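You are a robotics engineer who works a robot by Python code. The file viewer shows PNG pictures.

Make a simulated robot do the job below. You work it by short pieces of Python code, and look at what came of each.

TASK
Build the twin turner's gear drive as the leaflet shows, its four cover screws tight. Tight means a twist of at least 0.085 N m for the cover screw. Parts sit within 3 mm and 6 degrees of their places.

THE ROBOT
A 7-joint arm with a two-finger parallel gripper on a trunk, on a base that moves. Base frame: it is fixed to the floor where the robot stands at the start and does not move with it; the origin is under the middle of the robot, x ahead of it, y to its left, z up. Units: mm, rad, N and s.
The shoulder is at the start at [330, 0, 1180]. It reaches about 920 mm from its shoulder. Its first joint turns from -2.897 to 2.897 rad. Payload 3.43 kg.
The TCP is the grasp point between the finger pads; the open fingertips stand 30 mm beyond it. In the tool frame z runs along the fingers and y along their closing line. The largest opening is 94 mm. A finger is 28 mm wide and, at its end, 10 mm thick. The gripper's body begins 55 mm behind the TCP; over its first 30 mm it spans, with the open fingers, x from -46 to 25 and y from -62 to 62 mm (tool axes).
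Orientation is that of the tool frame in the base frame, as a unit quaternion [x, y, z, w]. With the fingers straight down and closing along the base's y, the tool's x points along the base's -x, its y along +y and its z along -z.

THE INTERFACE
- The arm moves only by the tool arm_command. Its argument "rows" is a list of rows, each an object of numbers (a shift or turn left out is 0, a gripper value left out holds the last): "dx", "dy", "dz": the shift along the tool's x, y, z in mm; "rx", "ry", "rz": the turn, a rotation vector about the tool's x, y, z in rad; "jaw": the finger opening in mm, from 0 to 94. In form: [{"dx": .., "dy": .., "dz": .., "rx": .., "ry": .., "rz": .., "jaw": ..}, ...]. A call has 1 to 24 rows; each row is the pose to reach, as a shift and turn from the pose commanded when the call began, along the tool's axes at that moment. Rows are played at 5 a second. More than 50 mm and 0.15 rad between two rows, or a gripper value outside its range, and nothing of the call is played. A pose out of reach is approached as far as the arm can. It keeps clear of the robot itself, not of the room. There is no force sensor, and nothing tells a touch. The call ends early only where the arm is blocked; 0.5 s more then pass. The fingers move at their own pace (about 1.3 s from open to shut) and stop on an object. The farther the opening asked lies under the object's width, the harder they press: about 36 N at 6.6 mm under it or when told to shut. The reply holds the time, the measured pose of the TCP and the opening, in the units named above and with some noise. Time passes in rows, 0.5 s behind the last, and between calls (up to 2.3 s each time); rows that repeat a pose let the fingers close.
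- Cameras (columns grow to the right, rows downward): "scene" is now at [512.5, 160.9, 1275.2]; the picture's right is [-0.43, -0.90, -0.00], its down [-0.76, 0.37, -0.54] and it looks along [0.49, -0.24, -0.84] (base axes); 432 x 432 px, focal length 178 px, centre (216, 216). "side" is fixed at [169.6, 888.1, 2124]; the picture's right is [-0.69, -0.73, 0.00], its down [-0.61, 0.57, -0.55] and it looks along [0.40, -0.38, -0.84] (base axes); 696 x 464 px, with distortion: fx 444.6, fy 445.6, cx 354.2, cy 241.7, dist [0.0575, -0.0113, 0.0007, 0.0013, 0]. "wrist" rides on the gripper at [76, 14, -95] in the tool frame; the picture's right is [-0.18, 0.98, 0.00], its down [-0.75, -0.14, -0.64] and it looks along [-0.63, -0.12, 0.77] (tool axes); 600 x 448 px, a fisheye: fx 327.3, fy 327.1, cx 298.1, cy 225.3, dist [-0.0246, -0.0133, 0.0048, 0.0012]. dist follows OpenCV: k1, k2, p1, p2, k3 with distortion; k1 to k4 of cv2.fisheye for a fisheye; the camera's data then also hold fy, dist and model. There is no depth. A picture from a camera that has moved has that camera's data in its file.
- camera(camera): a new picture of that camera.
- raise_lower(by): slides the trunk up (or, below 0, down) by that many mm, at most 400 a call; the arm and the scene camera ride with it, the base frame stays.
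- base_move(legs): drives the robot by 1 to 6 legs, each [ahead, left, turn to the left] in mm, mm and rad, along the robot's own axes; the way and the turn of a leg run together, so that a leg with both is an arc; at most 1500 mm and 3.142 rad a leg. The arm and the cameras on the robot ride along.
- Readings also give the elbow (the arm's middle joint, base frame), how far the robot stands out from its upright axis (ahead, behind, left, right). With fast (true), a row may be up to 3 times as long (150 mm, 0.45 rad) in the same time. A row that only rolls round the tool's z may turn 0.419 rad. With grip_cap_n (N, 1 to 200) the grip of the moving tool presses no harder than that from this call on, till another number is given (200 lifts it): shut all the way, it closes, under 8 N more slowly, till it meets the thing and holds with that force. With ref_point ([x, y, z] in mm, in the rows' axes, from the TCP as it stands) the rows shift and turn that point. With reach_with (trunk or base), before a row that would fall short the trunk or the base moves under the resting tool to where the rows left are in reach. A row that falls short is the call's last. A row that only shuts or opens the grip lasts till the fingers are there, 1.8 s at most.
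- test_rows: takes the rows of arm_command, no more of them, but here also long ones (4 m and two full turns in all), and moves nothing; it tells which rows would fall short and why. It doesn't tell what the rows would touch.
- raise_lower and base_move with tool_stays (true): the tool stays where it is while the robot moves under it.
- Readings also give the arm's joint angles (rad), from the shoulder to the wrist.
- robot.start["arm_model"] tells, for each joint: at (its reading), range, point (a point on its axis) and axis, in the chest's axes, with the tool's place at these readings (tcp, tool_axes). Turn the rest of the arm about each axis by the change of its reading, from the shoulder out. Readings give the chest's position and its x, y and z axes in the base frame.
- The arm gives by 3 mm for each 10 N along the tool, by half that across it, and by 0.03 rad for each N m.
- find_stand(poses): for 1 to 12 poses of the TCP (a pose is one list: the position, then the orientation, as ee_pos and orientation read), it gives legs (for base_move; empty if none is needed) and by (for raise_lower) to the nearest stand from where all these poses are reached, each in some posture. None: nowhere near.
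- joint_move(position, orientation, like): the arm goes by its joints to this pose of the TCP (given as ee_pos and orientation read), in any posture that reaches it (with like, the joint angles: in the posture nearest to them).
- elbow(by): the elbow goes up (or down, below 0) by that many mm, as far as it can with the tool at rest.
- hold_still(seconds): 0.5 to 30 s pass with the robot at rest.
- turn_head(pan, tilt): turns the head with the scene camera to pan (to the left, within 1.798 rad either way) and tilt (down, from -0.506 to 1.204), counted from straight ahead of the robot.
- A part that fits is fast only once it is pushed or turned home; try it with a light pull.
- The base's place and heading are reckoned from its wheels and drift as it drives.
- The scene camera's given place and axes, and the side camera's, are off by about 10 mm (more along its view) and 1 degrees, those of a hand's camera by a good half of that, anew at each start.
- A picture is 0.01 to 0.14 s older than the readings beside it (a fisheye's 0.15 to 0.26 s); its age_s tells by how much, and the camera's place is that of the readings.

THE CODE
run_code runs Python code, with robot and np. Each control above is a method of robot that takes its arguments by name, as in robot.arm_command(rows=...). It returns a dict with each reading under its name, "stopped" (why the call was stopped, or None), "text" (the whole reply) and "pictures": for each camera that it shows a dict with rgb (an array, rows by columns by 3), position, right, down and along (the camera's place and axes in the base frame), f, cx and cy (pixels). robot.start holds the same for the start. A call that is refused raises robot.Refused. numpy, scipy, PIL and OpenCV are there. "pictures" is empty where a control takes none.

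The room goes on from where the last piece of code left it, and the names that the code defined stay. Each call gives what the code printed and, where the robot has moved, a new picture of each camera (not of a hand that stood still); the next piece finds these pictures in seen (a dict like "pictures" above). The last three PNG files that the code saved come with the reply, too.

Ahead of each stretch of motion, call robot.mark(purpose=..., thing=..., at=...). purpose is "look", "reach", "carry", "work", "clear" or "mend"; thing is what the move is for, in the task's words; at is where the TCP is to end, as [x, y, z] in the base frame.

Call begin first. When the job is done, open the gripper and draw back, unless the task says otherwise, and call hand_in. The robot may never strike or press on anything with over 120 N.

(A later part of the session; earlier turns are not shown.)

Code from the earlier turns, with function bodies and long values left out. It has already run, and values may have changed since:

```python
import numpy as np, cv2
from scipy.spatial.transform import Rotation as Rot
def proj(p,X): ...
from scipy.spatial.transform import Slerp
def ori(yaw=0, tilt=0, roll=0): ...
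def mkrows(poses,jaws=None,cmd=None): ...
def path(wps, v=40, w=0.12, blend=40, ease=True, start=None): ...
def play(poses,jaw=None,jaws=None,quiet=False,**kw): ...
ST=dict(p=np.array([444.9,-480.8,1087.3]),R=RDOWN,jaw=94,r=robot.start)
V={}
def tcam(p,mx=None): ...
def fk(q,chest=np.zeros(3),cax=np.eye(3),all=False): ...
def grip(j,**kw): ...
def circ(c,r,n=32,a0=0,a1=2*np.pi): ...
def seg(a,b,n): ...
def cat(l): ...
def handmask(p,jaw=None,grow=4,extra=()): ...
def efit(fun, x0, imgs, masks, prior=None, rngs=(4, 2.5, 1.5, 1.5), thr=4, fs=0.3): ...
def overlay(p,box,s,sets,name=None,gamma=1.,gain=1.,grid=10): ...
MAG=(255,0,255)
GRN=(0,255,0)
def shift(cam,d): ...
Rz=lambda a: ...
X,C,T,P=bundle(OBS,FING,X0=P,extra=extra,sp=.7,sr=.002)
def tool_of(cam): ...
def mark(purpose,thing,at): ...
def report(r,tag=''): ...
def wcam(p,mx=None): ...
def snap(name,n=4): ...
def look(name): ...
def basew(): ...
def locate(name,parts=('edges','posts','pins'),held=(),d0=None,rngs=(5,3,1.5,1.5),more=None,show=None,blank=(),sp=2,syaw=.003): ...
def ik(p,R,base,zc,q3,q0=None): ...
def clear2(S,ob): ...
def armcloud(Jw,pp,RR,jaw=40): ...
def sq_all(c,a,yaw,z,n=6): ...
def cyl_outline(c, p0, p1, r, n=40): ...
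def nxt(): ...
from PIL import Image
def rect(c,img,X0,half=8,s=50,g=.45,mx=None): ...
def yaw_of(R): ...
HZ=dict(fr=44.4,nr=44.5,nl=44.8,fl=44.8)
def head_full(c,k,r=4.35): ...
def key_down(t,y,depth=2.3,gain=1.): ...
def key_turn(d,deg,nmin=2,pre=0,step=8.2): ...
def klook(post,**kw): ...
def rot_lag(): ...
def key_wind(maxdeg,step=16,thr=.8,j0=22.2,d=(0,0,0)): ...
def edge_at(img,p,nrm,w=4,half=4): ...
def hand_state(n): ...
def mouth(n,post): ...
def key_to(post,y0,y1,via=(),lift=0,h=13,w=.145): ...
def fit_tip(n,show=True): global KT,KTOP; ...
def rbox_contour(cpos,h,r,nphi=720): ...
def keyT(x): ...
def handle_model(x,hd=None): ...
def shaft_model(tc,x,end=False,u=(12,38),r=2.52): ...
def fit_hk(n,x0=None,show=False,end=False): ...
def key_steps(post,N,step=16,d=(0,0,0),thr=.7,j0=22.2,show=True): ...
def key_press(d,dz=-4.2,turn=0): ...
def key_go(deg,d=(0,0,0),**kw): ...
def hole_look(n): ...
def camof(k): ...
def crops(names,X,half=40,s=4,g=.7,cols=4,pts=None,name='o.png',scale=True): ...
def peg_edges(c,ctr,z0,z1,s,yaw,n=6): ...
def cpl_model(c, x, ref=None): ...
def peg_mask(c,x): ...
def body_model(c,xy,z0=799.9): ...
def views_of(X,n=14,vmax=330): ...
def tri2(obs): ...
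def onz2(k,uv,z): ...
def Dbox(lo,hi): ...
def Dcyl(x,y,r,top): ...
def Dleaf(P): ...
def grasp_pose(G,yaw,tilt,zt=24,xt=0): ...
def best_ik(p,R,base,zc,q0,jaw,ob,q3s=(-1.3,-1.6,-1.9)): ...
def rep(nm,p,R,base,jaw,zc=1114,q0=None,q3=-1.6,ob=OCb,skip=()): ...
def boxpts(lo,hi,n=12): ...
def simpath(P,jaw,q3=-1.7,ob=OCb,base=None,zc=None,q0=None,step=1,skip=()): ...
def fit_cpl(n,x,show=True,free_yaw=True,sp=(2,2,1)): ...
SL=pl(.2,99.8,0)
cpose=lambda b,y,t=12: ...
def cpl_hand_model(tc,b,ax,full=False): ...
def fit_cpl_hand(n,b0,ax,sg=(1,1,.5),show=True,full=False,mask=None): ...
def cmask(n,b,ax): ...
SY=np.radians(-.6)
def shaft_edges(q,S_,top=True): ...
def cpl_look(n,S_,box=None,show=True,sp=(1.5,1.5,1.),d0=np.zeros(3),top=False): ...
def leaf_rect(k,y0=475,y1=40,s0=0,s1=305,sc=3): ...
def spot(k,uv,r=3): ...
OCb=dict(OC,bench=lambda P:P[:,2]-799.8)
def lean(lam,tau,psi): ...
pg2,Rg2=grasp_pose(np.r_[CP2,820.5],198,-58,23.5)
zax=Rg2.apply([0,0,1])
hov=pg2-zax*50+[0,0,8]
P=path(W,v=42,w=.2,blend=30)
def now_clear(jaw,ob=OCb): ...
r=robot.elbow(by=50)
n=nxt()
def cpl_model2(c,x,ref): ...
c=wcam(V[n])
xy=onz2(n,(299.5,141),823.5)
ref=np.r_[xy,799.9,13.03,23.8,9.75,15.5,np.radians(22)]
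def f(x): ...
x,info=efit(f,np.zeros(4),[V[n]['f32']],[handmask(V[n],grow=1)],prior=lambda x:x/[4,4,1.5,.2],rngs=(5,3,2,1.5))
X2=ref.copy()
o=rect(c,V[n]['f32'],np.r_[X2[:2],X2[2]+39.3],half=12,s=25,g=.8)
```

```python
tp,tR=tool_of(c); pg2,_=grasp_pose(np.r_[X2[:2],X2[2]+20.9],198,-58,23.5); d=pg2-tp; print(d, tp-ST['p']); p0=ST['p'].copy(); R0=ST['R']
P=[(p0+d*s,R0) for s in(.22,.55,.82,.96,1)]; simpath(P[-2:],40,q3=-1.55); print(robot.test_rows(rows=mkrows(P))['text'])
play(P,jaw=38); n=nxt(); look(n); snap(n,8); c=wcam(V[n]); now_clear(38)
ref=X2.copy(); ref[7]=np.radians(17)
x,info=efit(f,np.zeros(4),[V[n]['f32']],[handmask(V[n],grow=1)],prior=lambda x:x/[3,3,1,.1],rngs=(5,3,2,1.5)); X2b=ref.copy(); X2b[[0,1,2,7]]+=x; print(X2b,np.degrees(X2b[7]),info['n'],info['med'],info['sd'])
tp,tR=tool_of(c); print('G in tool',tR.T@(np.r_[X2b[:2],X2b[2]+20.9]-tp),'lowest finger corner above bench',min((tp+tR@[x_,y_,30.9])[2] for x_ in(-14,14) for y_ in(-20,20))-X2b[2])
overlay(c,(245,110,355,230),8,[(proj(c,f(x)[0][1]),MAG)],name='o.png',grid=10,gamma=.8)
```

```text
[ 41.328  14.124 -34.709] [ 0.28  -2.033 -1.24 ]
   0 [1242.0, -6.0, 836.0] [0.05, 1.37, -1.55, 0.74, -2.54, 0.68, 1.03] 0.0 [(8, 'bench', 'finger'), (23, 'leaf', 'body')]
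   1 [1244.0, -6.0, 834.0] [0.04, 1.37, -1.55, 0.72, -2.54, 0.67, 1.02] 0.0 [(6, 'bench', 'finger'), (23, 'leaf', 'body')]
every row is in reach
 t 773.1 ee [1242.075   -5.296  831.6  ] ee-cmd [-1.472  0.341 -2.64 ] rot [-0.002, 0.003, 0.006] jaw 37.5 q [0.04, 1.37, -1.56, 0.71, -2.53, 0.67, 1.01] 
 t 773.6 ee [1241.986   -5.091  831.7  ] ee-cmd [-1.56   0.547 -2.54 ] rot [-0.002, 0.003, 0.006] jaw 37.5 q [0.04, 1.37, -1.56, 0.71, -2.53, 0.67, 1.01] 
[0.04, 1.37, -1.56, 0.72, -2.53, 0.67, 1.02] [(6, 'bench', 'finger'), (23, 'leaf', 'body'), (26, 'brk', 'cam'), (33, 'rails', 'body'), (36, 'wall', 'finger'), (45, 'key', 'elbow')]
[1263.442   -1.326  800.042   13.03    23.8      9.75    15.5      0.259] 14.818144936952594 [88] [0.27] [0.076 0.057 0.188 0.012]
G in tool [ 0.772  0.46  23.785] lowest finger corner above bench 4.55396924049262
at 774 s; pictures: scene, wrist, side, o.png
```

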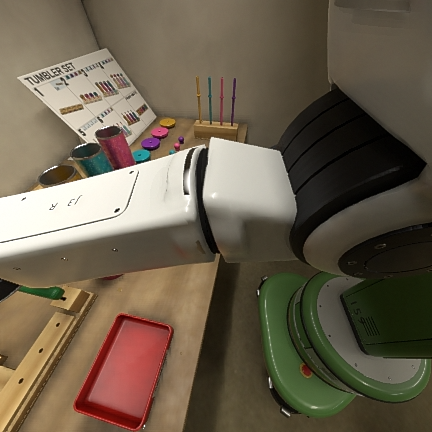

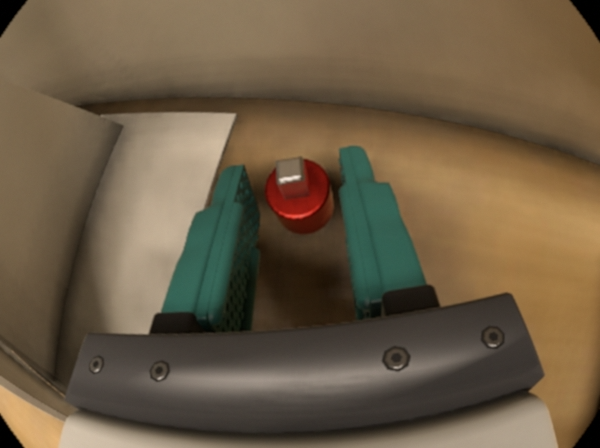

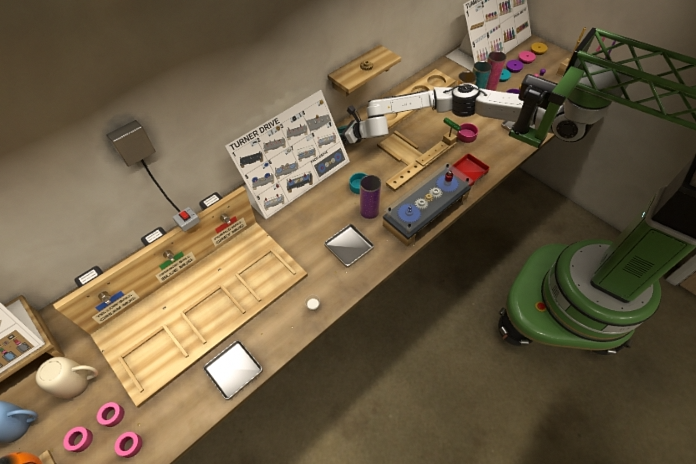

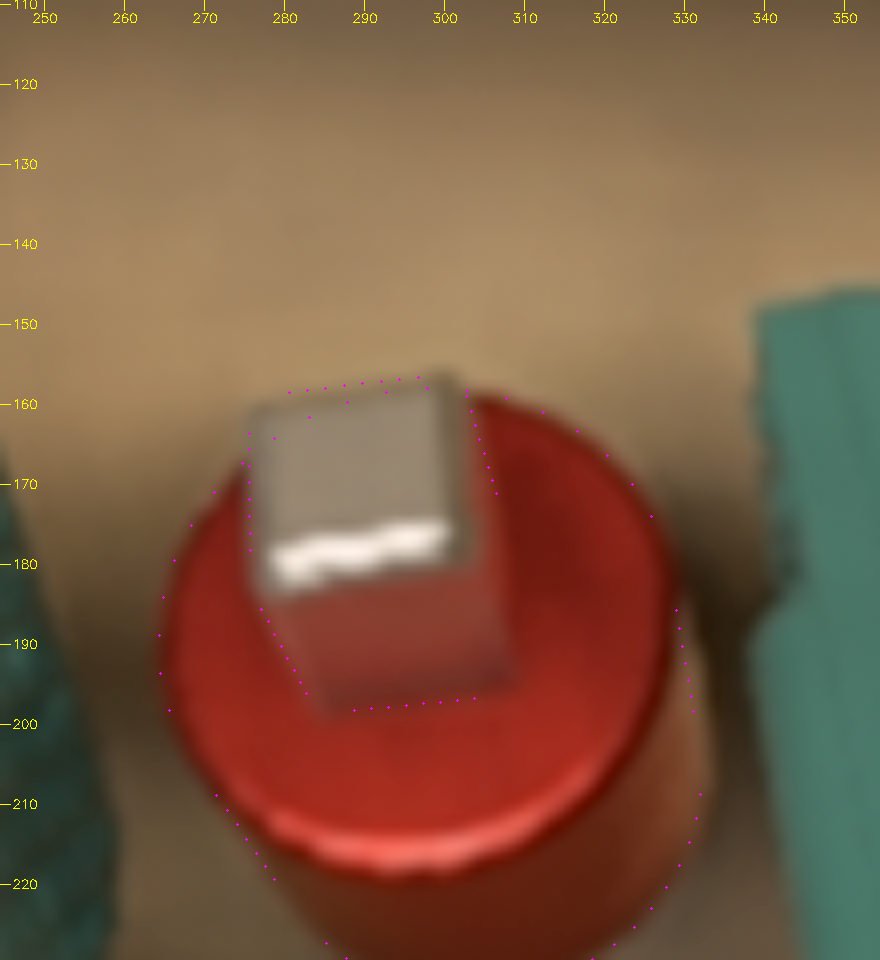

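```python
grip(0); n=nxt(); look(n); snap(n,10); c=wcam(V[n]); ref=X2b.copy(); ref[7]=np.radians(17)
x,info=efit(f,np.zeros(4),[V[n]['f32']],[handmask(V[n],grow=1)],prior=lambda x:x/[3,3,.5,.1],rngs=(4,3,2,1.5)); X2c=ref.copy(); X2c[[0,1,2,7]]+=x; print(X2c,np.degrees(X2c[7]),info['n'],info['med'],info['sd'])
def peg_yaw(c,img,top,half=6.5,s=20):
    o=rect(c,img,top,half=half,s=s,g=1).astype(np.float32); o=cv2.GaussianBlur(o,(0,0),2.5); gx=cv2.Sobel(o,cv2.CV_32F,1,0); gy=cv2.Sobel(o,cv2.CV_32F,0,1)
    N=o.shape[0]; u=(np.arange(N)-N/2)/s; U,W_=np.meshgrid(u,u); out=[]
    z=(-gy)+1j*(-gx); w=np.abs(z); m=(np.hypot(U,W_)<half)[...,None]
    return np.degrees(np.angle(((z/(w+1e-9))**4*np.minimum(w,np.percentile(w,85))**2*m).sum()))/4,o
for k,cc,XX in((n,c,X2c),('w239',wcam(V['w239']),X2b),('w238',wcam(V['w238']),X2)):
    a,o=peg_yaw(cc,V[k]['f32'],np.r_[XX[:2],XX[2]+39]); print(k,a)
o=rect(c,V[n]['f32'],np.r_[X2c[:2],X2c[2]+39.],half=10,s=40,g=.8)
for i in range(4):
    a=Rz(np.radians(17)+np.pi/2*i)@[4.88,4.88,0]; b=Rz(np.radians(17)+np.pi/2*(i+1))@[4.88,4.88,0]; cv2.line(o,(int(400-a[1]*40),int(400-a[0]*40)),(int(400-b[1]*40),int(400-b[0]*40)),(0,255,0),1)
Image.fromarray(o).save('o.png'); tp,tR=tool_of(c); print('bottom in tool',tR.T@(X2c[:3]-tp),'axis',tR.T@[0,0,-1],'tool yaw',yaw_of(Rot.from_matrix(tR)),tR@[0,1,0])
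```

```text
t 774.6 ee [1242.397   -4.913  831.5  ] ee-cmd [-1.15   0.724 -2.74 ] rot [-0.002, 0.003, 0.006] jaw 26.1 q [0.04, 1.37, -1.56, 0.71, -2.53, 0.66, 1.01] 
 t 775.1 ee [1242.491   -5.019  831.5  ] ee-cmd [-1.056  0.619 -2.74 ] rot [-0.002, 0.003, 0.006] jaw 26.1 q [0.04, 1.37, -1.56, 0.71, -2.53, 0.66, 1.01] 
[1263.339   -0.771  800.298   13.03    23.8      9.75    15.5      0.25 ] 14.321078817360586 [67] [0.23] [0.078 0.06  0.192 0.012]
w240 18.435163
w239 19.10524
w238 18.039328
bottom in tool [-16.768  -0.203  34.348] axis [-0.846 -0.003  0.533] tool yaw -161.67379335749425 [ 0.314 -0.949  0.003]
at 775 s; pictures: scene, wrist, side, o.png
```

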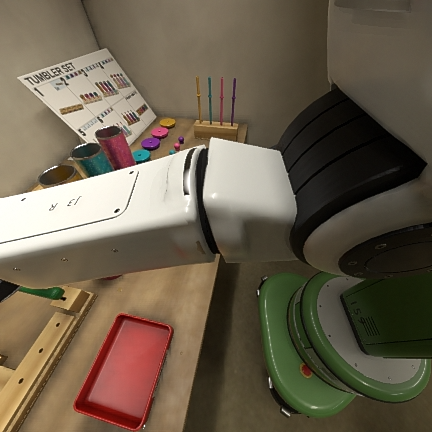

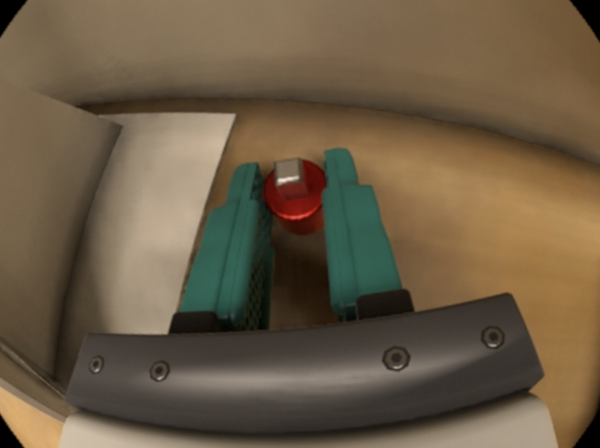

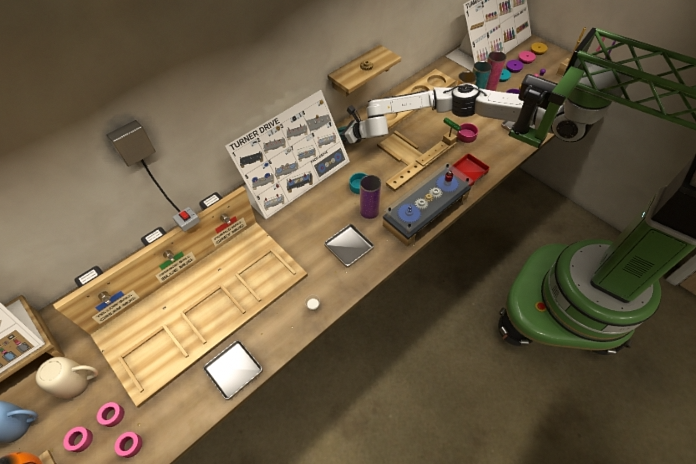

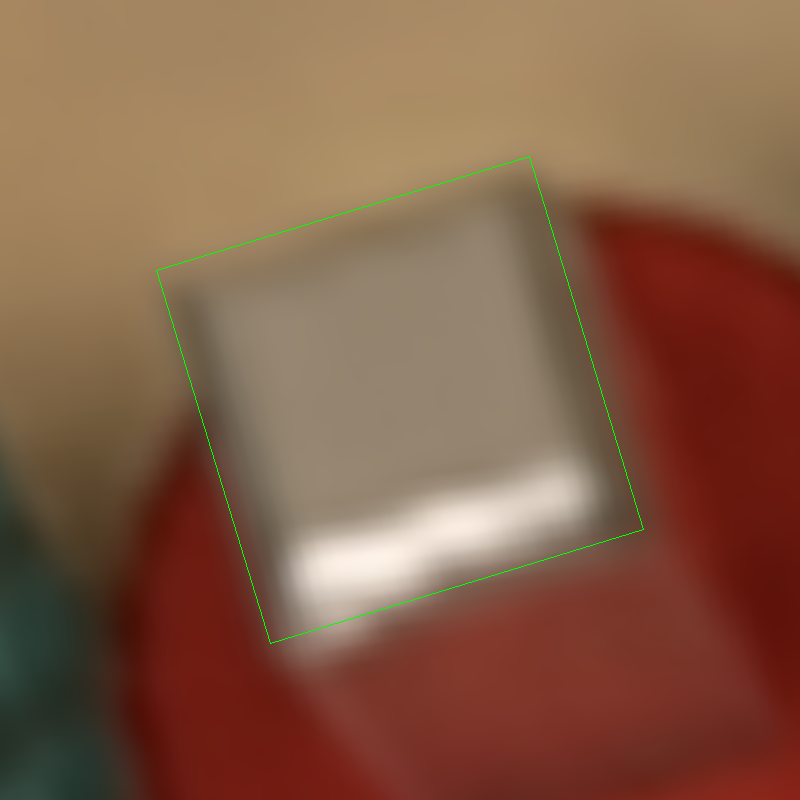

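```python
CBT=np.array([-16.8,-.2,34.4]); CAX=np.array([-.846,0,.533]); CAX/=np.linalg.norm(CAX); TL=-57.8
cpose=lambda b,y,t=TL:(np.array(b,float)-ori(y,t).apply(CBT),ori(y,t))
off=np.array([1.5,-1.5,-2.]); b0_=ST['p']+ST['R'].apply(CBT); tg=SL+[0,0,57+12]; print(b0_)
P=[(ST['p']+[-2,-.6,5],ST['R'])]
W=[cpose(b0_+[-40,-13,34],198),cpose([1120,-35,885],204),cpose([960,-10,950],228),cpose([820,55,965],255),cpose(tg+[8,-6,24]-off,269),cpose(tg-off,270)]
P+=path(W,v=44,w=.145,blend=25,start=P[0]); print(len(P),np.round([p+R.apply(CBT) for p,R in P]).tolist())
simpath(P,26,q3=-1.3); simpath(P,26,q3=-1.7,step=3); print(robot.test_rows(rows=mkrows(P))['text'])
```

```text
[1262.763    0.817  801.764]
17 [[1261.0, 0.0, 807.0], [1241.0, -6.0, 822.0], [1205.0, -16.0, 844.0], [1167.0, -25.0, 862.0], [1129.0, -32.0, 881.0], [1088.0, -30.0, 898.0], [1048.0, -23.0, 915.0], [1007.0, -17.0, 931.0], [966.0, -10.0, 947.0], [924.0, 7.0, 954.0], [882.0, 27.0, 958.0], [841.0, 46.0, 963.0], [802.0, 68.0, 963.0], [765.0, 95.0, 959.0], [744.0, 110.0, 946.0], [740.0, 113.0, 934.0], [739.0, 114.0, 933.0]]
   0 [1242.0, -6.0, 839.0] [0.06, 1.27, -1.3, 0.78, -2.69, 0.74, 0.9] 0.0 [(11, 'bench', 'finger'), (14, 'key', 'elbow')]
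   1 [1222.0, -13.0, 854.0] [0.14, 1.26, -1.3, 0.97, -2.73, 0.86, 0.93] 0.0 [(15, 'key', 'elbow'), (24, 'leaf', 'body')]
   2 [1186.0, -23.0, 877.0] [0.24, 1.24, -1.3, 1.22, -2.75, 1.01, 0.96] 0.0 [(22, 'key', 'elbow'), (38, 'shelf', 'cam')]
   3 [1148.0, -32.0, 895.0] [0.33, 1.22, -1.3, 1.43, -2.75, 1.11, 0.95] 0.0 [(28, 'key', 'fore'), (44, 'leaf', 'finger')]
   4 [1110.0, -41.0, 913.0] [0.39, 1.21, -1.3, 1.61, -2.73, 1.2, 0.95] 0.0 [(36, 'key', 'fore'), (52, 'yel', 'fore')]
   5 [1071.0, -40.0, 931.0] [0.44, 1.21, -1.3, 1.75, -2.68, 1.23, 0.91] 0.0 [(45, 'key', 'fore'), (46, 'yel', 'fore')]
   6 [1031.0, -35.0, 947.0] [0.47, 1.22, -1.3, 1.87, -2.61, 1.24, 0.88] 0.0 [(46, 'yel', 'fore'), (56, 'key', 'fore')]
   7 [992.0, -30.0, 964.0] [0.49, 1.24, -1.3, 1.97, -2.54, 1.25, 0.85] 0.0 [(50, 'yel', 'fore'), (69, 'key', 'fore')]
   8 [952.0, -25.0, 979.0] [0.5, 1.27, -1.3, 2.05, -2.46, 1.24, 0.84] 0.0 [(61, 'yel', 'fore'), (83, 'key', 'fore')]
   9 [912.0, -9.0, 986.0] [0.48, 1.28, -1.3, 2.09, -2.39, 1.2, 0.78] 0.0 [(69, 'yel', 'fore'), (83, 'cover', 'body')]
   10 [874.0, 9.0, 991.0] [0.44, 1.29, -1.3, 2.12, -2.33, 1.15, 0.72] 0.0 [(73, 'yel', 'elbow'), (80, 'purple', 'finger')]
   11 [835.0, 26.0, 995.0] [0.4, 1.29, -1.3, 2.13, -2.26, 1.11, 0.65] 0.0 [(69, 'cover', 'finger'), (73, 'key', 'elbow')]
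   12 [798.0, 49.0, 995.0] [0.34, 1.28, -1.3, 2.11, -2.21, 1.07, 0.57] 0.0 [(54, 'key', 'elbow'), (67, 'cover', 'finger')]
   13 [764.0, 75.0, 991.0] [0.25, 1.25, -1.3, 2.07, -2.17, 1.03, 0.48] 0.0 [(29, 'key', 'elbow'), (63, 'cover', 'finger')]
   14 [744.0, 90.0, 978.0] [0.21, 1.2, -1.3, 2.05, -2.17, 1.02, 0.4] 0.0 [(4, 'key', 'elbow'), (50, 'cover', 'finger')]
   15 [740.0, 93.0, 966.0] [0.2, 1.15, -1.3, 2.04, -2.19, 1.03, 0.37] 0.0 [(-7, 'key', 'elbow'), (38, 'cover', 'finger')]
   16 [739.0, 93.0, 965.0] [0.2, 1.15, -1.3, 2.04, -2.2, 1.03, 0.37] 0.0 [(-7, 'key', 'elbow'), (37, 'cover', 'finger')]
   0 [1242.0, -6.0, 839.0] [0.04, 1.43, -1.7, 0.73, -2.45, 0.65, 1.1] 0.0 [(11, 'bench', 'finger'), (22, 'brk', 'cam')]
   3 [1148.0, -32.0, 895.0] [0.29, 1.55, -1.7, 1.4, -2.55, 0.96, 1.32] 0.0 [(44, 'leaf', 'finger'), (57, 'shelf', 'cam')]
   6 [1031.0, -35.0, 947.0] [0.43, 1.7, -1.7, 1.84, -2.48, 0.99, 1.38] 0.0 [(103, 'teal', 'finger'), (104, 'rails', 'finger')]
   9 [912.0, -9.0, 986.0] [0.43, 1.9, -1.7, 2.09, -2.39, 0.82, 1.41] 0.0 [(83, 'cover', 'body'), (97, 'purple', 'finger')]
   12 [798.0, 49.0, 995.0] [0.3, 1.94, -1.7, 2.13, -2.31, 0.59, 1.25] 0.0 [(67, 'cover', 'finger'), (71, 'purple', 'finger')]
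   15 [740.0, 93.0, 966.0] [0.17, 1.77, -1.7, 2.05, -2.26, 0.57, 1.0] 0.0 [(38, 'cover', 'finger'), (60, 'screws', 'finger')]
   16 [739.0, 93.0, 965.0] [0.17, 1.77, -1.7, 2.05, -2.26, 0.57, 1.0] 0.0 [(37, 'cover', 'finger'), (59, 'screws', 'finger')]
every row is in reach
at 775 s; pictures: scene, wrist, side
```

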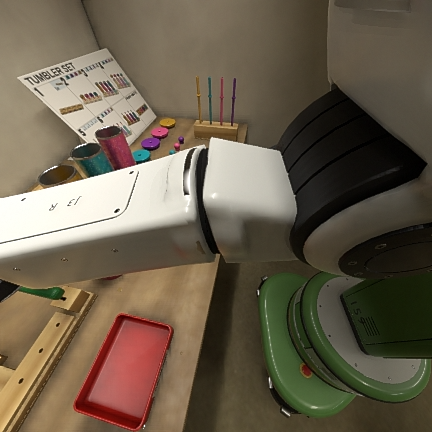

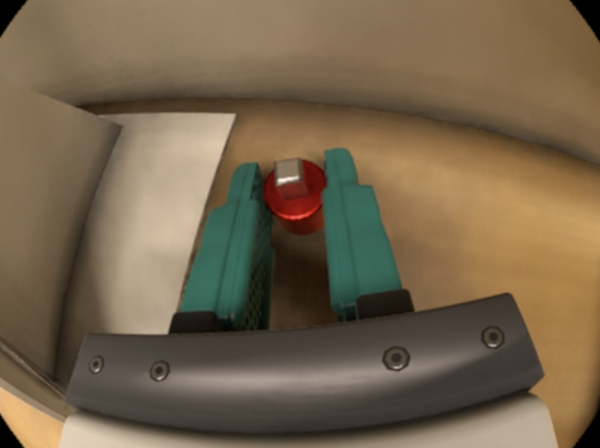

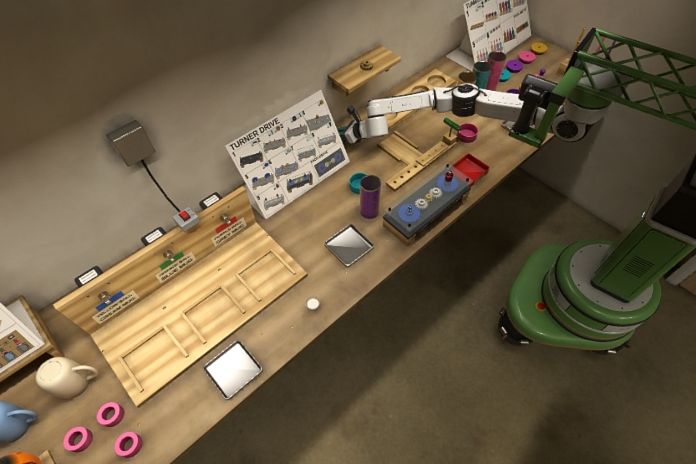

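```python
def pinv_path(P,q,start,base=None,zc=None,sub=6):
    base=basew() if base is None else base; zc=ST['r']['chest position'][2] if zc is None else zc
    ch=np.array([base[0]+330.3*np.cos(base[2]),base[1]+330.3*np.sin(base[2]),zc]); cax=Rz(base[2]).T; q=np.array(q,float); out=[]; pa,Ra=start
    for pb,Rb in P:
        sl=Slerp([0,1],Rot.concatenate([Ra,Rb]))
        for s in np.linspace(0,1,sub+1)[1:]:
            p=pa+(pb-pa)*s; R=sl(s)
            for it in range(3):
                p0_,R0_=fk(q,ch,cax); e=np.r_[(p-p0_)/1000,(R*Rot.from_matrix(R0_).inv()).as_rotvec()]; J=np.zeros((6,7))
                for j in range(7):
                    dq=q.copy(); dq[j]+=1e-5; p1,R1=fk(dq,ch,cax); J[:,j]=np.r_[(p1-p0_)/1000,Rot.from_matrix(R1@R0_.T).as_rotvec()]/1e-5
                q=q+np.linalg.pinv(J)@e
        out.append(q.copy()); pa,Ra=pb,Rb
    return out
st=(np.array([890.2,-205.8,1006.5]),lean(179.3,12,-.7))
Wp=[(np.array([960,-175,990.]),lean(186,27,-55)),(np.array([1050,-115,950.]),lean(193,45,-115)),(hov-zax*75+[0,0,10]-[1.5,-1.5,-1.5],lean(198,56,-156)),(hov-[1.5,-1.5,-1.5],Rg2)]
print('check',np.round(pinv_path(path(Wp,v=42,w=.2,blend=30,start=st),[.68,1.84,-1.48,2.0,-1.5,1.54,-1.6],st)[-1],2),'real [0.2,1.24,-1.3,1.12,-2.76,0.95,0.96]')
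Q=pinv_path(P,ST['r']['joint angles'],(ST['p'],ST['R']))
for i in range(0,len(P),2):
    o=ik(*P[i],basew(),ST['r']['chest position'][2],Q[i][2],Q[i]); c_=clear2({k:v for k,v in armcloud(*o[2:],26).items() if k in('elbow','fore','wrist','flange')},OCb); print(i,np.round(Q[i],2).tolist(),sorted([(v[0],k,v[1]) for k,v in c_.items()])[:2])
```

```text
check [ 0.2   1.25 -1.31  1.12 -2.75  0.96  0.96] real [0.2,1.24,-1.3,1.12,-2.76,0.95,0.96]
0 [0.05, 1.38, -1.56, 0.75, -2.54, 0.69, 1.03] [(47, 'key', 'elbow'), (49, 'leaf', 'flange')]
2 [0.23, 1.44, -1.6, 1.19, -2.59, 0.91, 1.19] [(75, 'key', 'elbow'), (78, 'rails', 'flange')]
4 [0.38, 1.5, -1.6, 1.59, -2.58, 1.07, 1.26] [(85, 'yel', 'elbow'), (107, 'key', 'fore')]
6 [0.46, 1.56, -1.58, 1.85, -2.51, 1.07, 1.23] [(96, 'yel', 'elbow'), (131, 'cplR', 'wrist')]
8 [0.5, 1.62, -1.54, 2.04, -2.41, 1.03, 1.17] [(119, 'yel', 'elbow'), (122, 'cplR', 'wrist')]
10 [0.45, 1.65, -1.53, 2.11, -2.31, 0.9, 1.07] [(91, 'cplR', 'flange'), (115, 'cover', 'flange')]
12 [0.35, 1.68, -1.55, 2.11, -2.21, 0.76, 0.93] [(78, 'cplR', 'flange'), (117, 'cover', 'flange')]
14 [0.21, 1.67, -1.61, 2.05, -2.17, 0.65, 0.83] [(75, 'cplR', 'flange'), (100, 'cover', 'flange')]
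16 [0.19, 1.65, -1.62, 2.04, -2.21, 0.65, 0.84] [(66, 'cplR', 'flange'), (87, 'cover', 'flange')]
at 775 s; pictures: none, as the robot has not moved
```

```python
mark('carry','coupler',cpose(SL+[0,0,44],270)[0])
play(P,jaw=0); n=nxt(); look(n); snap(n,10); print(n); now_clear(26)
```

```text
t 778.8 ee [741.724  90.389 963.6  ] ee-cmd [ 2.367 -2.984 -1.651] rot [0.003, 0.001, 0.003] jaw 26.1 q [0.2, 1.64, -1.64, 2.04, -2.24, 0.64, 0.85] 
 t 779.3 ee [741.818  90.283 963.6  ] ee-cmd [ 2.461 -3.089 -1.651] rot [0.003, 0.001, 0.003] jaw 26.1 q [0.2, 1.64, -1.64, 2.04, -2.23, 0.64, 0.85] 
w241
[0.19, 1.64, -1.64, 2.04, -2.23, 0.64, 0.85] [(37, 'cover', 'finger'), (59, 'screws', 'finger'), (65, 'cplR', 'body'), (87, 'purple', 'finger'), (137, 'bench', 'finger'), (154, 'key', 'elbow')]
at 779 s; pictures: scene, wrist, side
```

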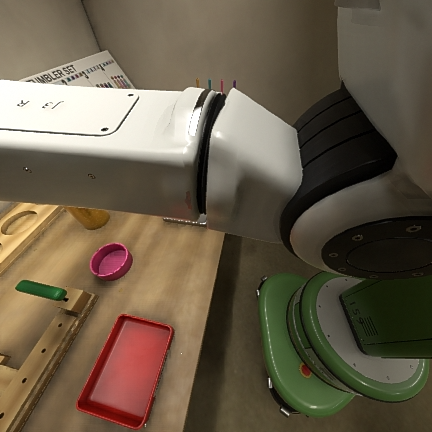

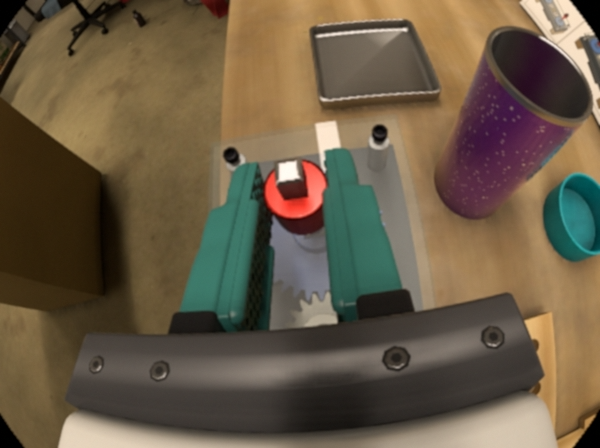

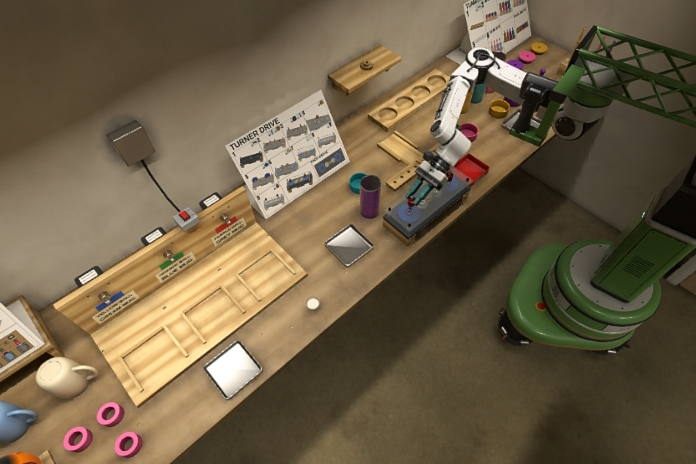

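```python
HZ.update(nl=44.5,fl=44.5,fr=44.3,nr=44.3)
def cpl_hand2(tc,b,ax):
    return cyl_outline(tc,b-ax*.3,b-ax*23.5,13.03,n=72)
def fit_hand2(n,b0,ax):
    tc=tcam(V[n]); e1=np.cross([0,1,0],ax); B=np.c_[e1,[0,1,0],ax]; m=handmask(V[n],grow=1); m[150:200,272:308]=True; m[158:175,262:272]=False
    x,info=efit(lambda x:[(tc,*cpl_hand2(tc,b0+B@x,ax))],np.zeros(3),[V[n]['f32']],[m],prior=lambda x:x/[1,1,.4],rngs=(3,2,1.5,1.2)); print('in hand change',x,info['n'],info['med']); return b0+B@x
def look2(n,S_,show=True,d0=np.zeros(3),sp=(2.5,2.5,1.)):
    c=wcam(V[n]); m=handmask(V[n],grow=1)|cmask(n,CBT,CAX); sg=np.r_[sp,.004,.004,.005]; x0=np.r_[d0,0,0,0]
    H=cat([head_full(c,k) for k in('nl','fl')])
    x,info=efit(lambda x:[(shift(c,x),*H)],x0.copy(),[V[n]['f32']],[m],prior=lambda x:(x-x0)/sg,rngs=(6,4,2.5,1.5,1.5)); c2=C[n]=shift(c,x); tp,tR=tool_of(c2); b=tp+tR@CBT; t=b-S_; tc=tcam(V[n])
    print(n,'shift',x,info['n'],info['med'],'\n  bottom-shaft',t,'b-cmd',b-ST['p']-ST['R'].apply(CBT),'axis',tR@CAX,'yaw',yaw_of(Rot.from_matrix(tR)),'jaw',ST['r']['grip_width'])
    if show: overlay(c2,(205,110,405,300),6,[(proj(c2,np.vstack([H[0],sq_all(S_[:2],7.8,SY,S_[2]+57)[0],circ(S_+[0,0,42],6,24)[0],circ(S_+[0,0,26],13,40)[0]])),GRN),(proj(tc,cpl_hand2(tc,CBT,CAX)[0]),MAG)],name='t.png',grid=10,gamma=.8)
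    return t
print(fit_hand2('w240',CBT,CAX)); CBT2=fit_hand2(n,CBT,CAX); print(CBT2)
t=look2(n,SL); c2=C[n]; tp,tR=tool_of(c2); print('peg yaw',peg_yaw(c2,V[n]['f32'],tp+tR@(CBT-CAX*39))[0])
n_='w241b'; V[n_]=V[n]; locate(n_,('edges','posts'),sp=2.5,syaw=.005,rngs=(4,2.5,1.5,1.5),show='o.png'); tp,tR=tool_of(C[n_]); print('by plate',tp+tR@CBT-SL)
```

```text
in hand change [0.043 0.188 0.116] [27] [0.14]
[-16.875  -0.012  34.498]
in hand change [-0.125  0.155 -0.47 ] [29] [0.15]
[-16.469  -0.045  34.044]
w241 shift [-1.891 -1.909  1.35   0.002  0.003  0.002] [108] [0.15] 
  bottom-shaft [-0.996 -3.697 70.173] b-cmd [ 0.504 -5.197 -0.827] axis [-0.002  0.004 -1.   ] yaw -89.79686790332876 jaw 26.1
peg yaw 0.16917913
w241b located: shift [-2.544 -1.315  1.324] [-0.0009, -0.0, -0.0003] n [67] med [0.22] sd [0.418 0.429 0.4  ] tool-cmd [ 0.372 -4.894 -1.035]
by plate [-1.141 -3.364 69.983]
at 779 s; pictures: t.png, o.png
```

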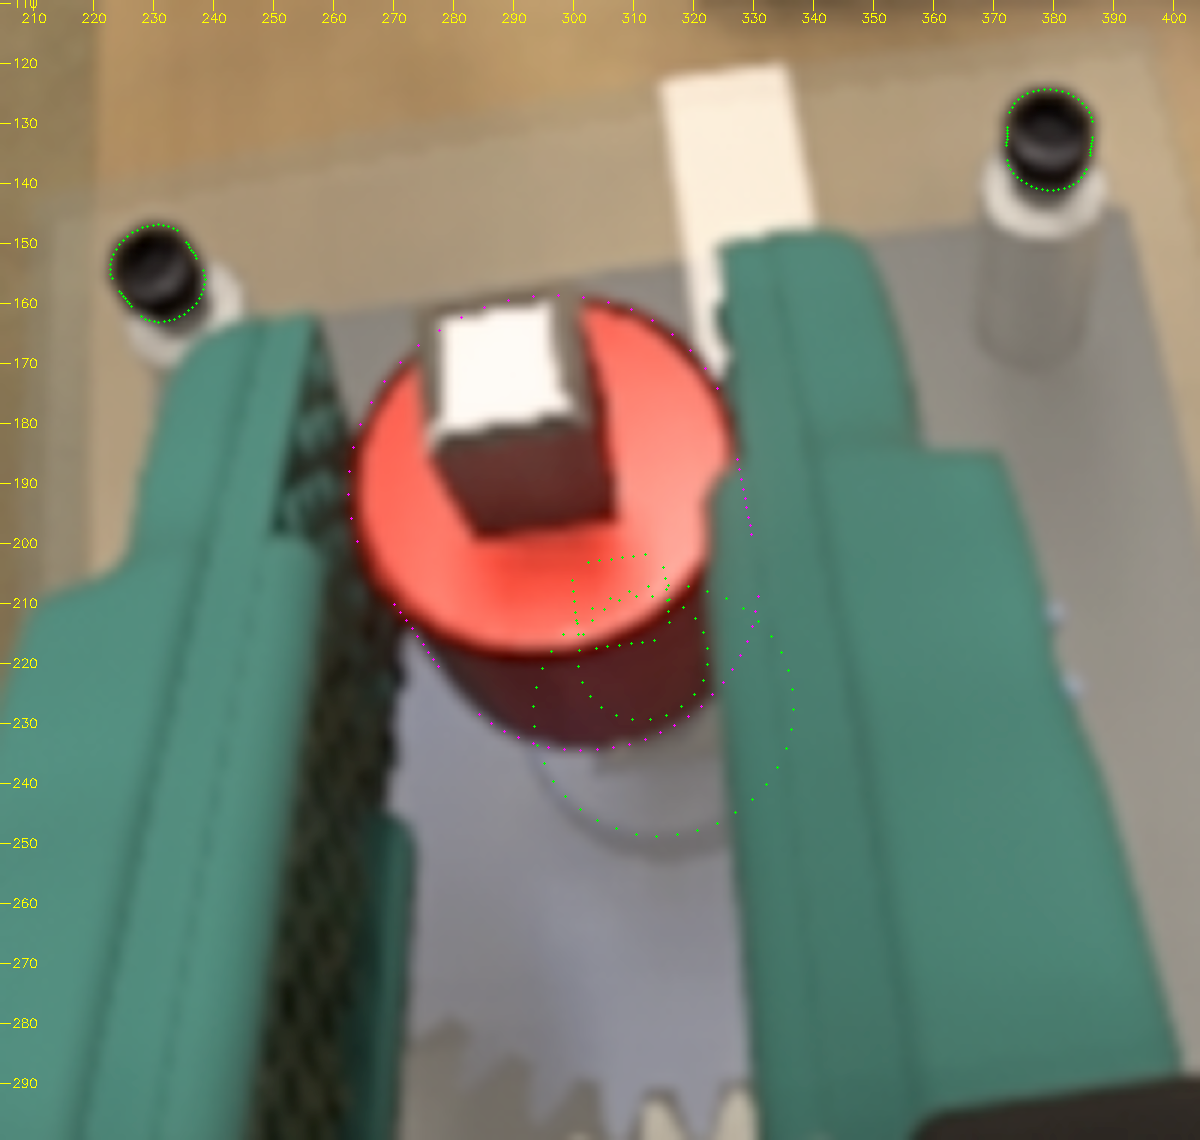

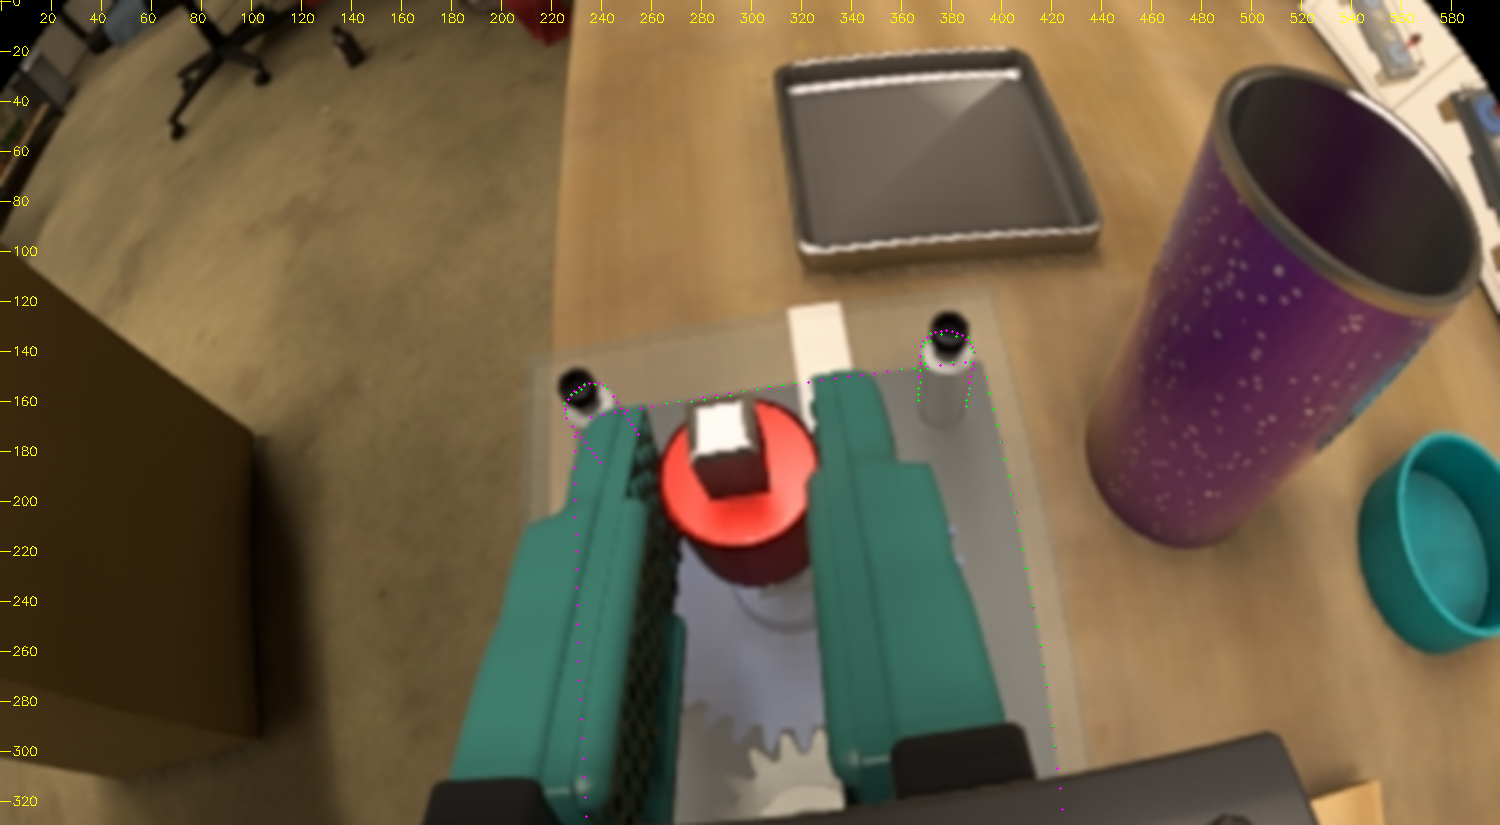

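```python
p0=ST['p'].copy(); R0=ST['R']
dx,dy,dz=1.05,3.5,-17.
mark('carry','coupler',p0+[dx,dy,dz])
play([(p0+[dx,dy,dz*s],R0) for s in(.3,.6,.82,1)],jaw=0)
n=nxt(); look(n); snap(n,8); t=look2(n,SL)
```

```text
t 780.3 ee [739.556  96.419 949.8  ] ee-cmd [-0.851 -0.454  1.549] rot [0.005, -0.002, 0.001] jaw 26.1 q [0.18, 1.6, -1.65, 2.03, -2.28, 0.64, 0.85] 
 t 780.8 ee [739.739  96.108 949.6  ] ee-cmd [-0.668 -0.764  1.349] rot [0.006, -0.003, -0.001] jaw 26.1 q [0.18, 1.6, -1.65, 2.03, -2.28, 0.64, 0.85] 
w242 shift [-1.382 -2.206  0.063 -0.     0.002  0.002] [108] [0.18] 
  bottom-shaft [-1.743  1.106 56.952] b-cmd [-1.293 -3.894  2.952] axis [-0.001  0.009 -1.   ] yaw -89.77282397332988 jaw 26.1
at 781 s; pictures: scene, wrist, side, t.png
```

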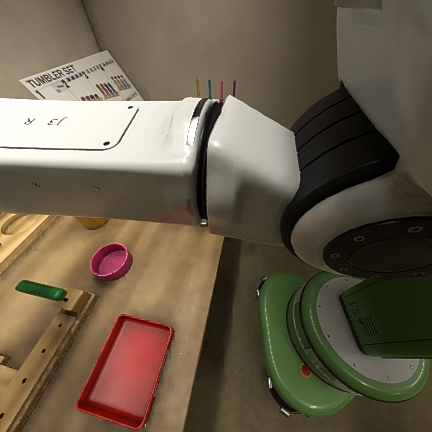

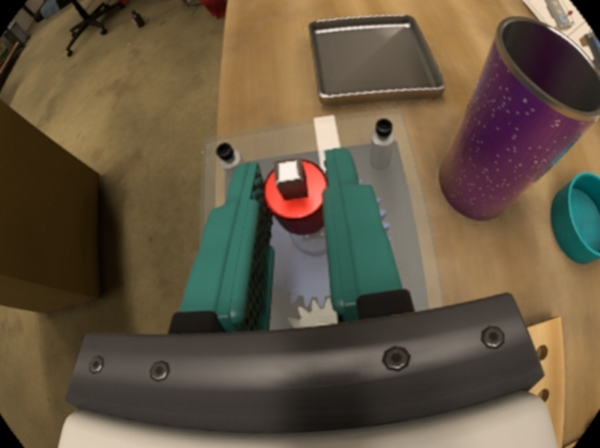

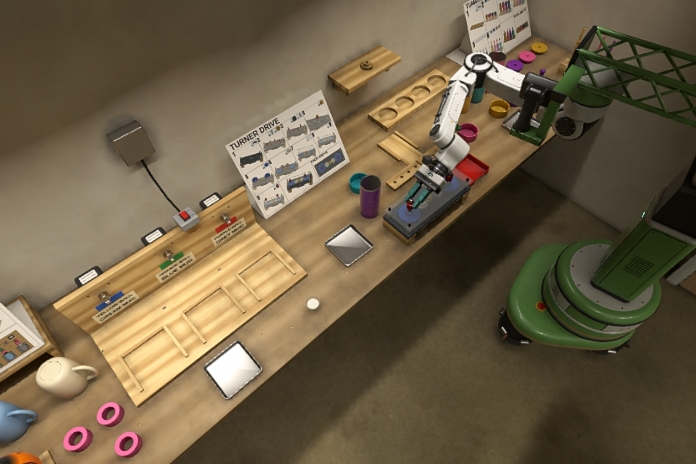

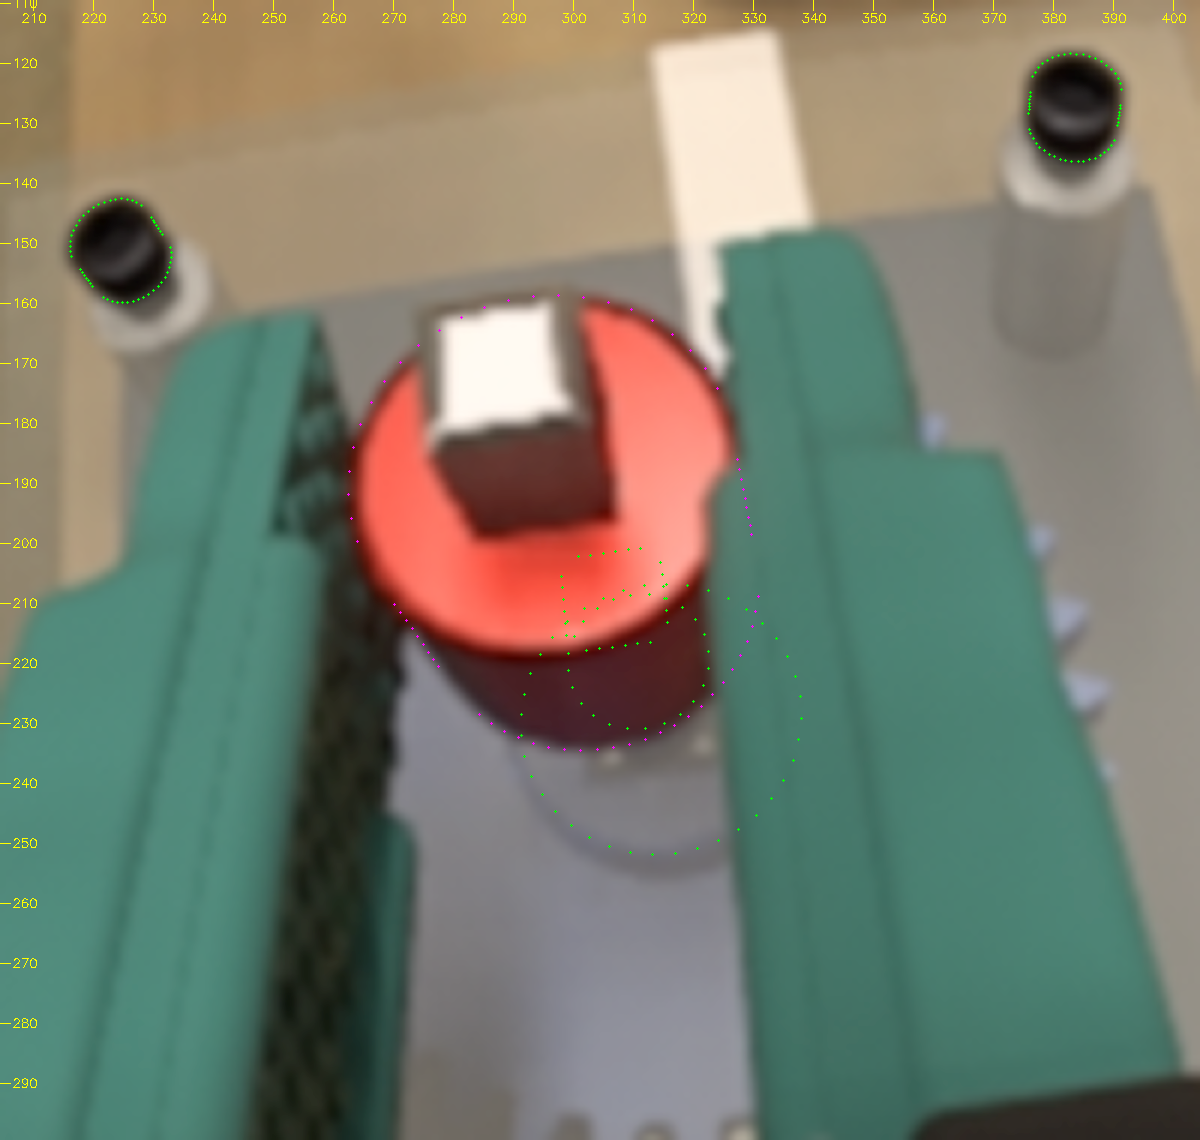

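```python
p0=ST['p'].copy(); R0=ST['R']
mark('carry','coupler',p0+[1.6,-1.0,0])
play([(p0+d,R0) for d in(np.array([.8,-.5,2.6]),np.array([1.6,-1.0,2.2]),np.array([1.6,-1.0,0]))],jaw=0)
n=nxt(); look(n); snap(n,8); t=look2(n,SL)
```

```text
t 781.7 ee [740.765  94.749 946.8  ] ee-cmd [-1.242 -1.124 -1.451] rot [0.005, 0.001, 0.0] jaw 26.1 q [0.19, 1.6, -1.66, 2.03, -2.27, 0.64, 0.84] 
 t 782.2 ee [740.665  94.755 946.9  ] ee-cmd [-1.342 -1.118 -1.351] rot [0.005, 0.001, 0.0] jaw 26.1 q [0.19, 1.6, -1.66, 2.03, -2.27, 0.64, 0.84] 
w243 shift [-1.046 -2.12   0.382  0.     0.002  0.003] [108] [0.17] 
  bottom-shaft [-0.023 -0.012 54.317] b-cmd [-1.173 -4.012  0.317] axis [-0.003  0.005 -1.   ] yaw -89.7358586880523 jaw 26.1
at 782 s; pictures: scene, wrist, side, t.png
```

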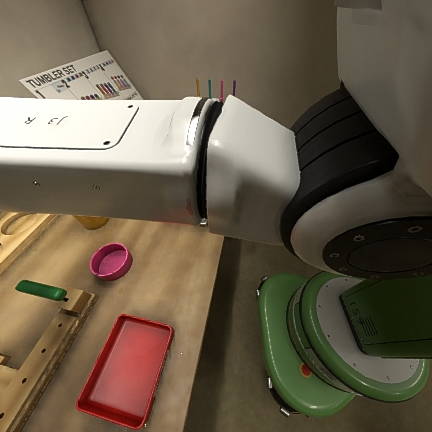

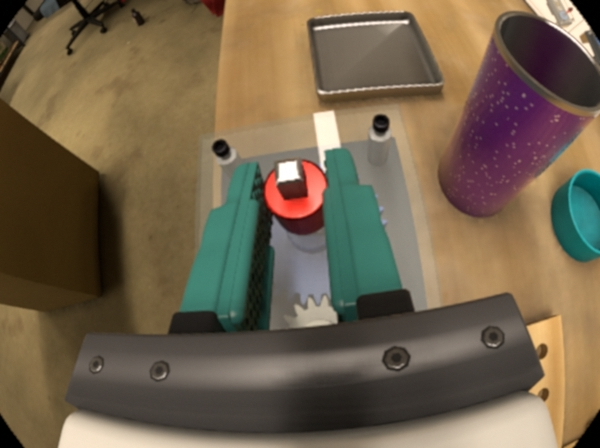

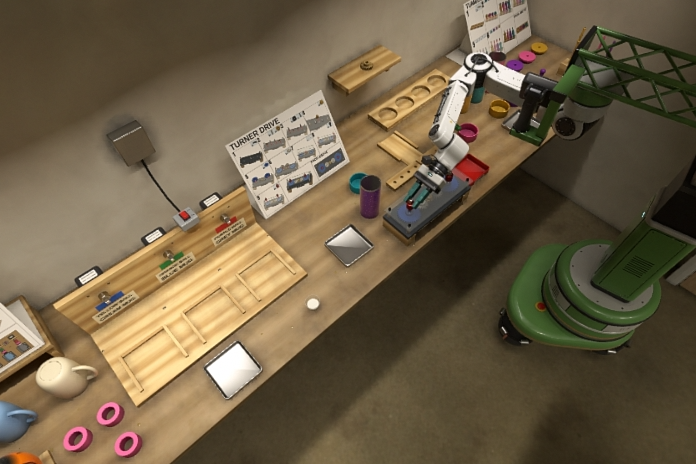

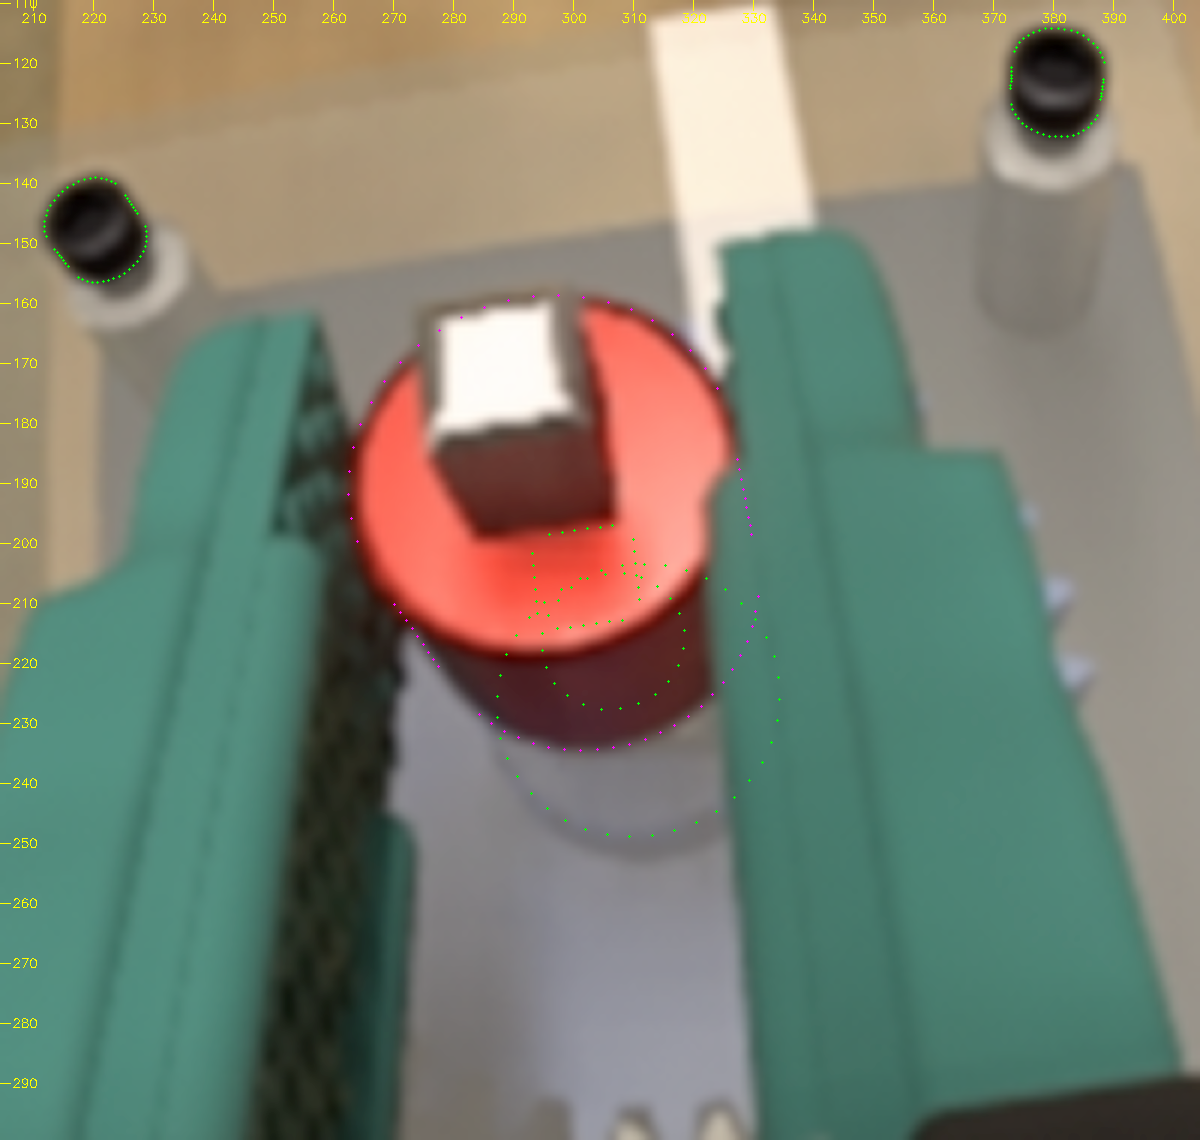

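```python
p0=ST['p'].copy(); R0=ST['R']; PC0=p0.copy()
mark('work','coupler',p0+[0,0,-10.2])
play([(p0+np.array(d),R0) for d in([0,0,-3.5],[0,0,-7],[0,.2,-10],[0,.8,-12.5],[0,1.5,-14.8],[0,2.1,-16.5])],jaw=0)
n=nxt(); look(n); snap(n,8); t=look2(n,SL)
print(fit_hand2(n,CBT,CAX))
```

```text
t 783.6 ee [740.532  95.964 936.8  ] ee-cmd [-1.475 -2.009  5.049] rot [0.011, -0.0, 0.003] jaw 26.1 q [0.19, 1.56, -1.67, 2.03, -2.31, 0.64, 0.84] 
 t 784.1 ee [740.532  95.964 936.8  ] ee-cmd [-1.475 -2.009  5.049] rot [0.013, -0.001, 0.001] jaw 26.1 q [0.19, 1.56, -1.67, 2.03, -2.31, 0.64, 0.84] 
w244 shift [-1.286 -2.477 -0.221 -0.001  0.003  0.002] [108] [0.2] 
  bottom-shaft [ 0.01   1.064 42.775] b-cmd [-1.14  -5.036  5.275] axis [-0.002  0.013 -1.   ] yaw -89.70078056480276 jaw 26.1
in hand change [-0.288  0.181 -0.607] [28] [0.12]
[-16.441  -0.019  33.833]
at 784 s; pictures: scene, wrist, side, t.png
```

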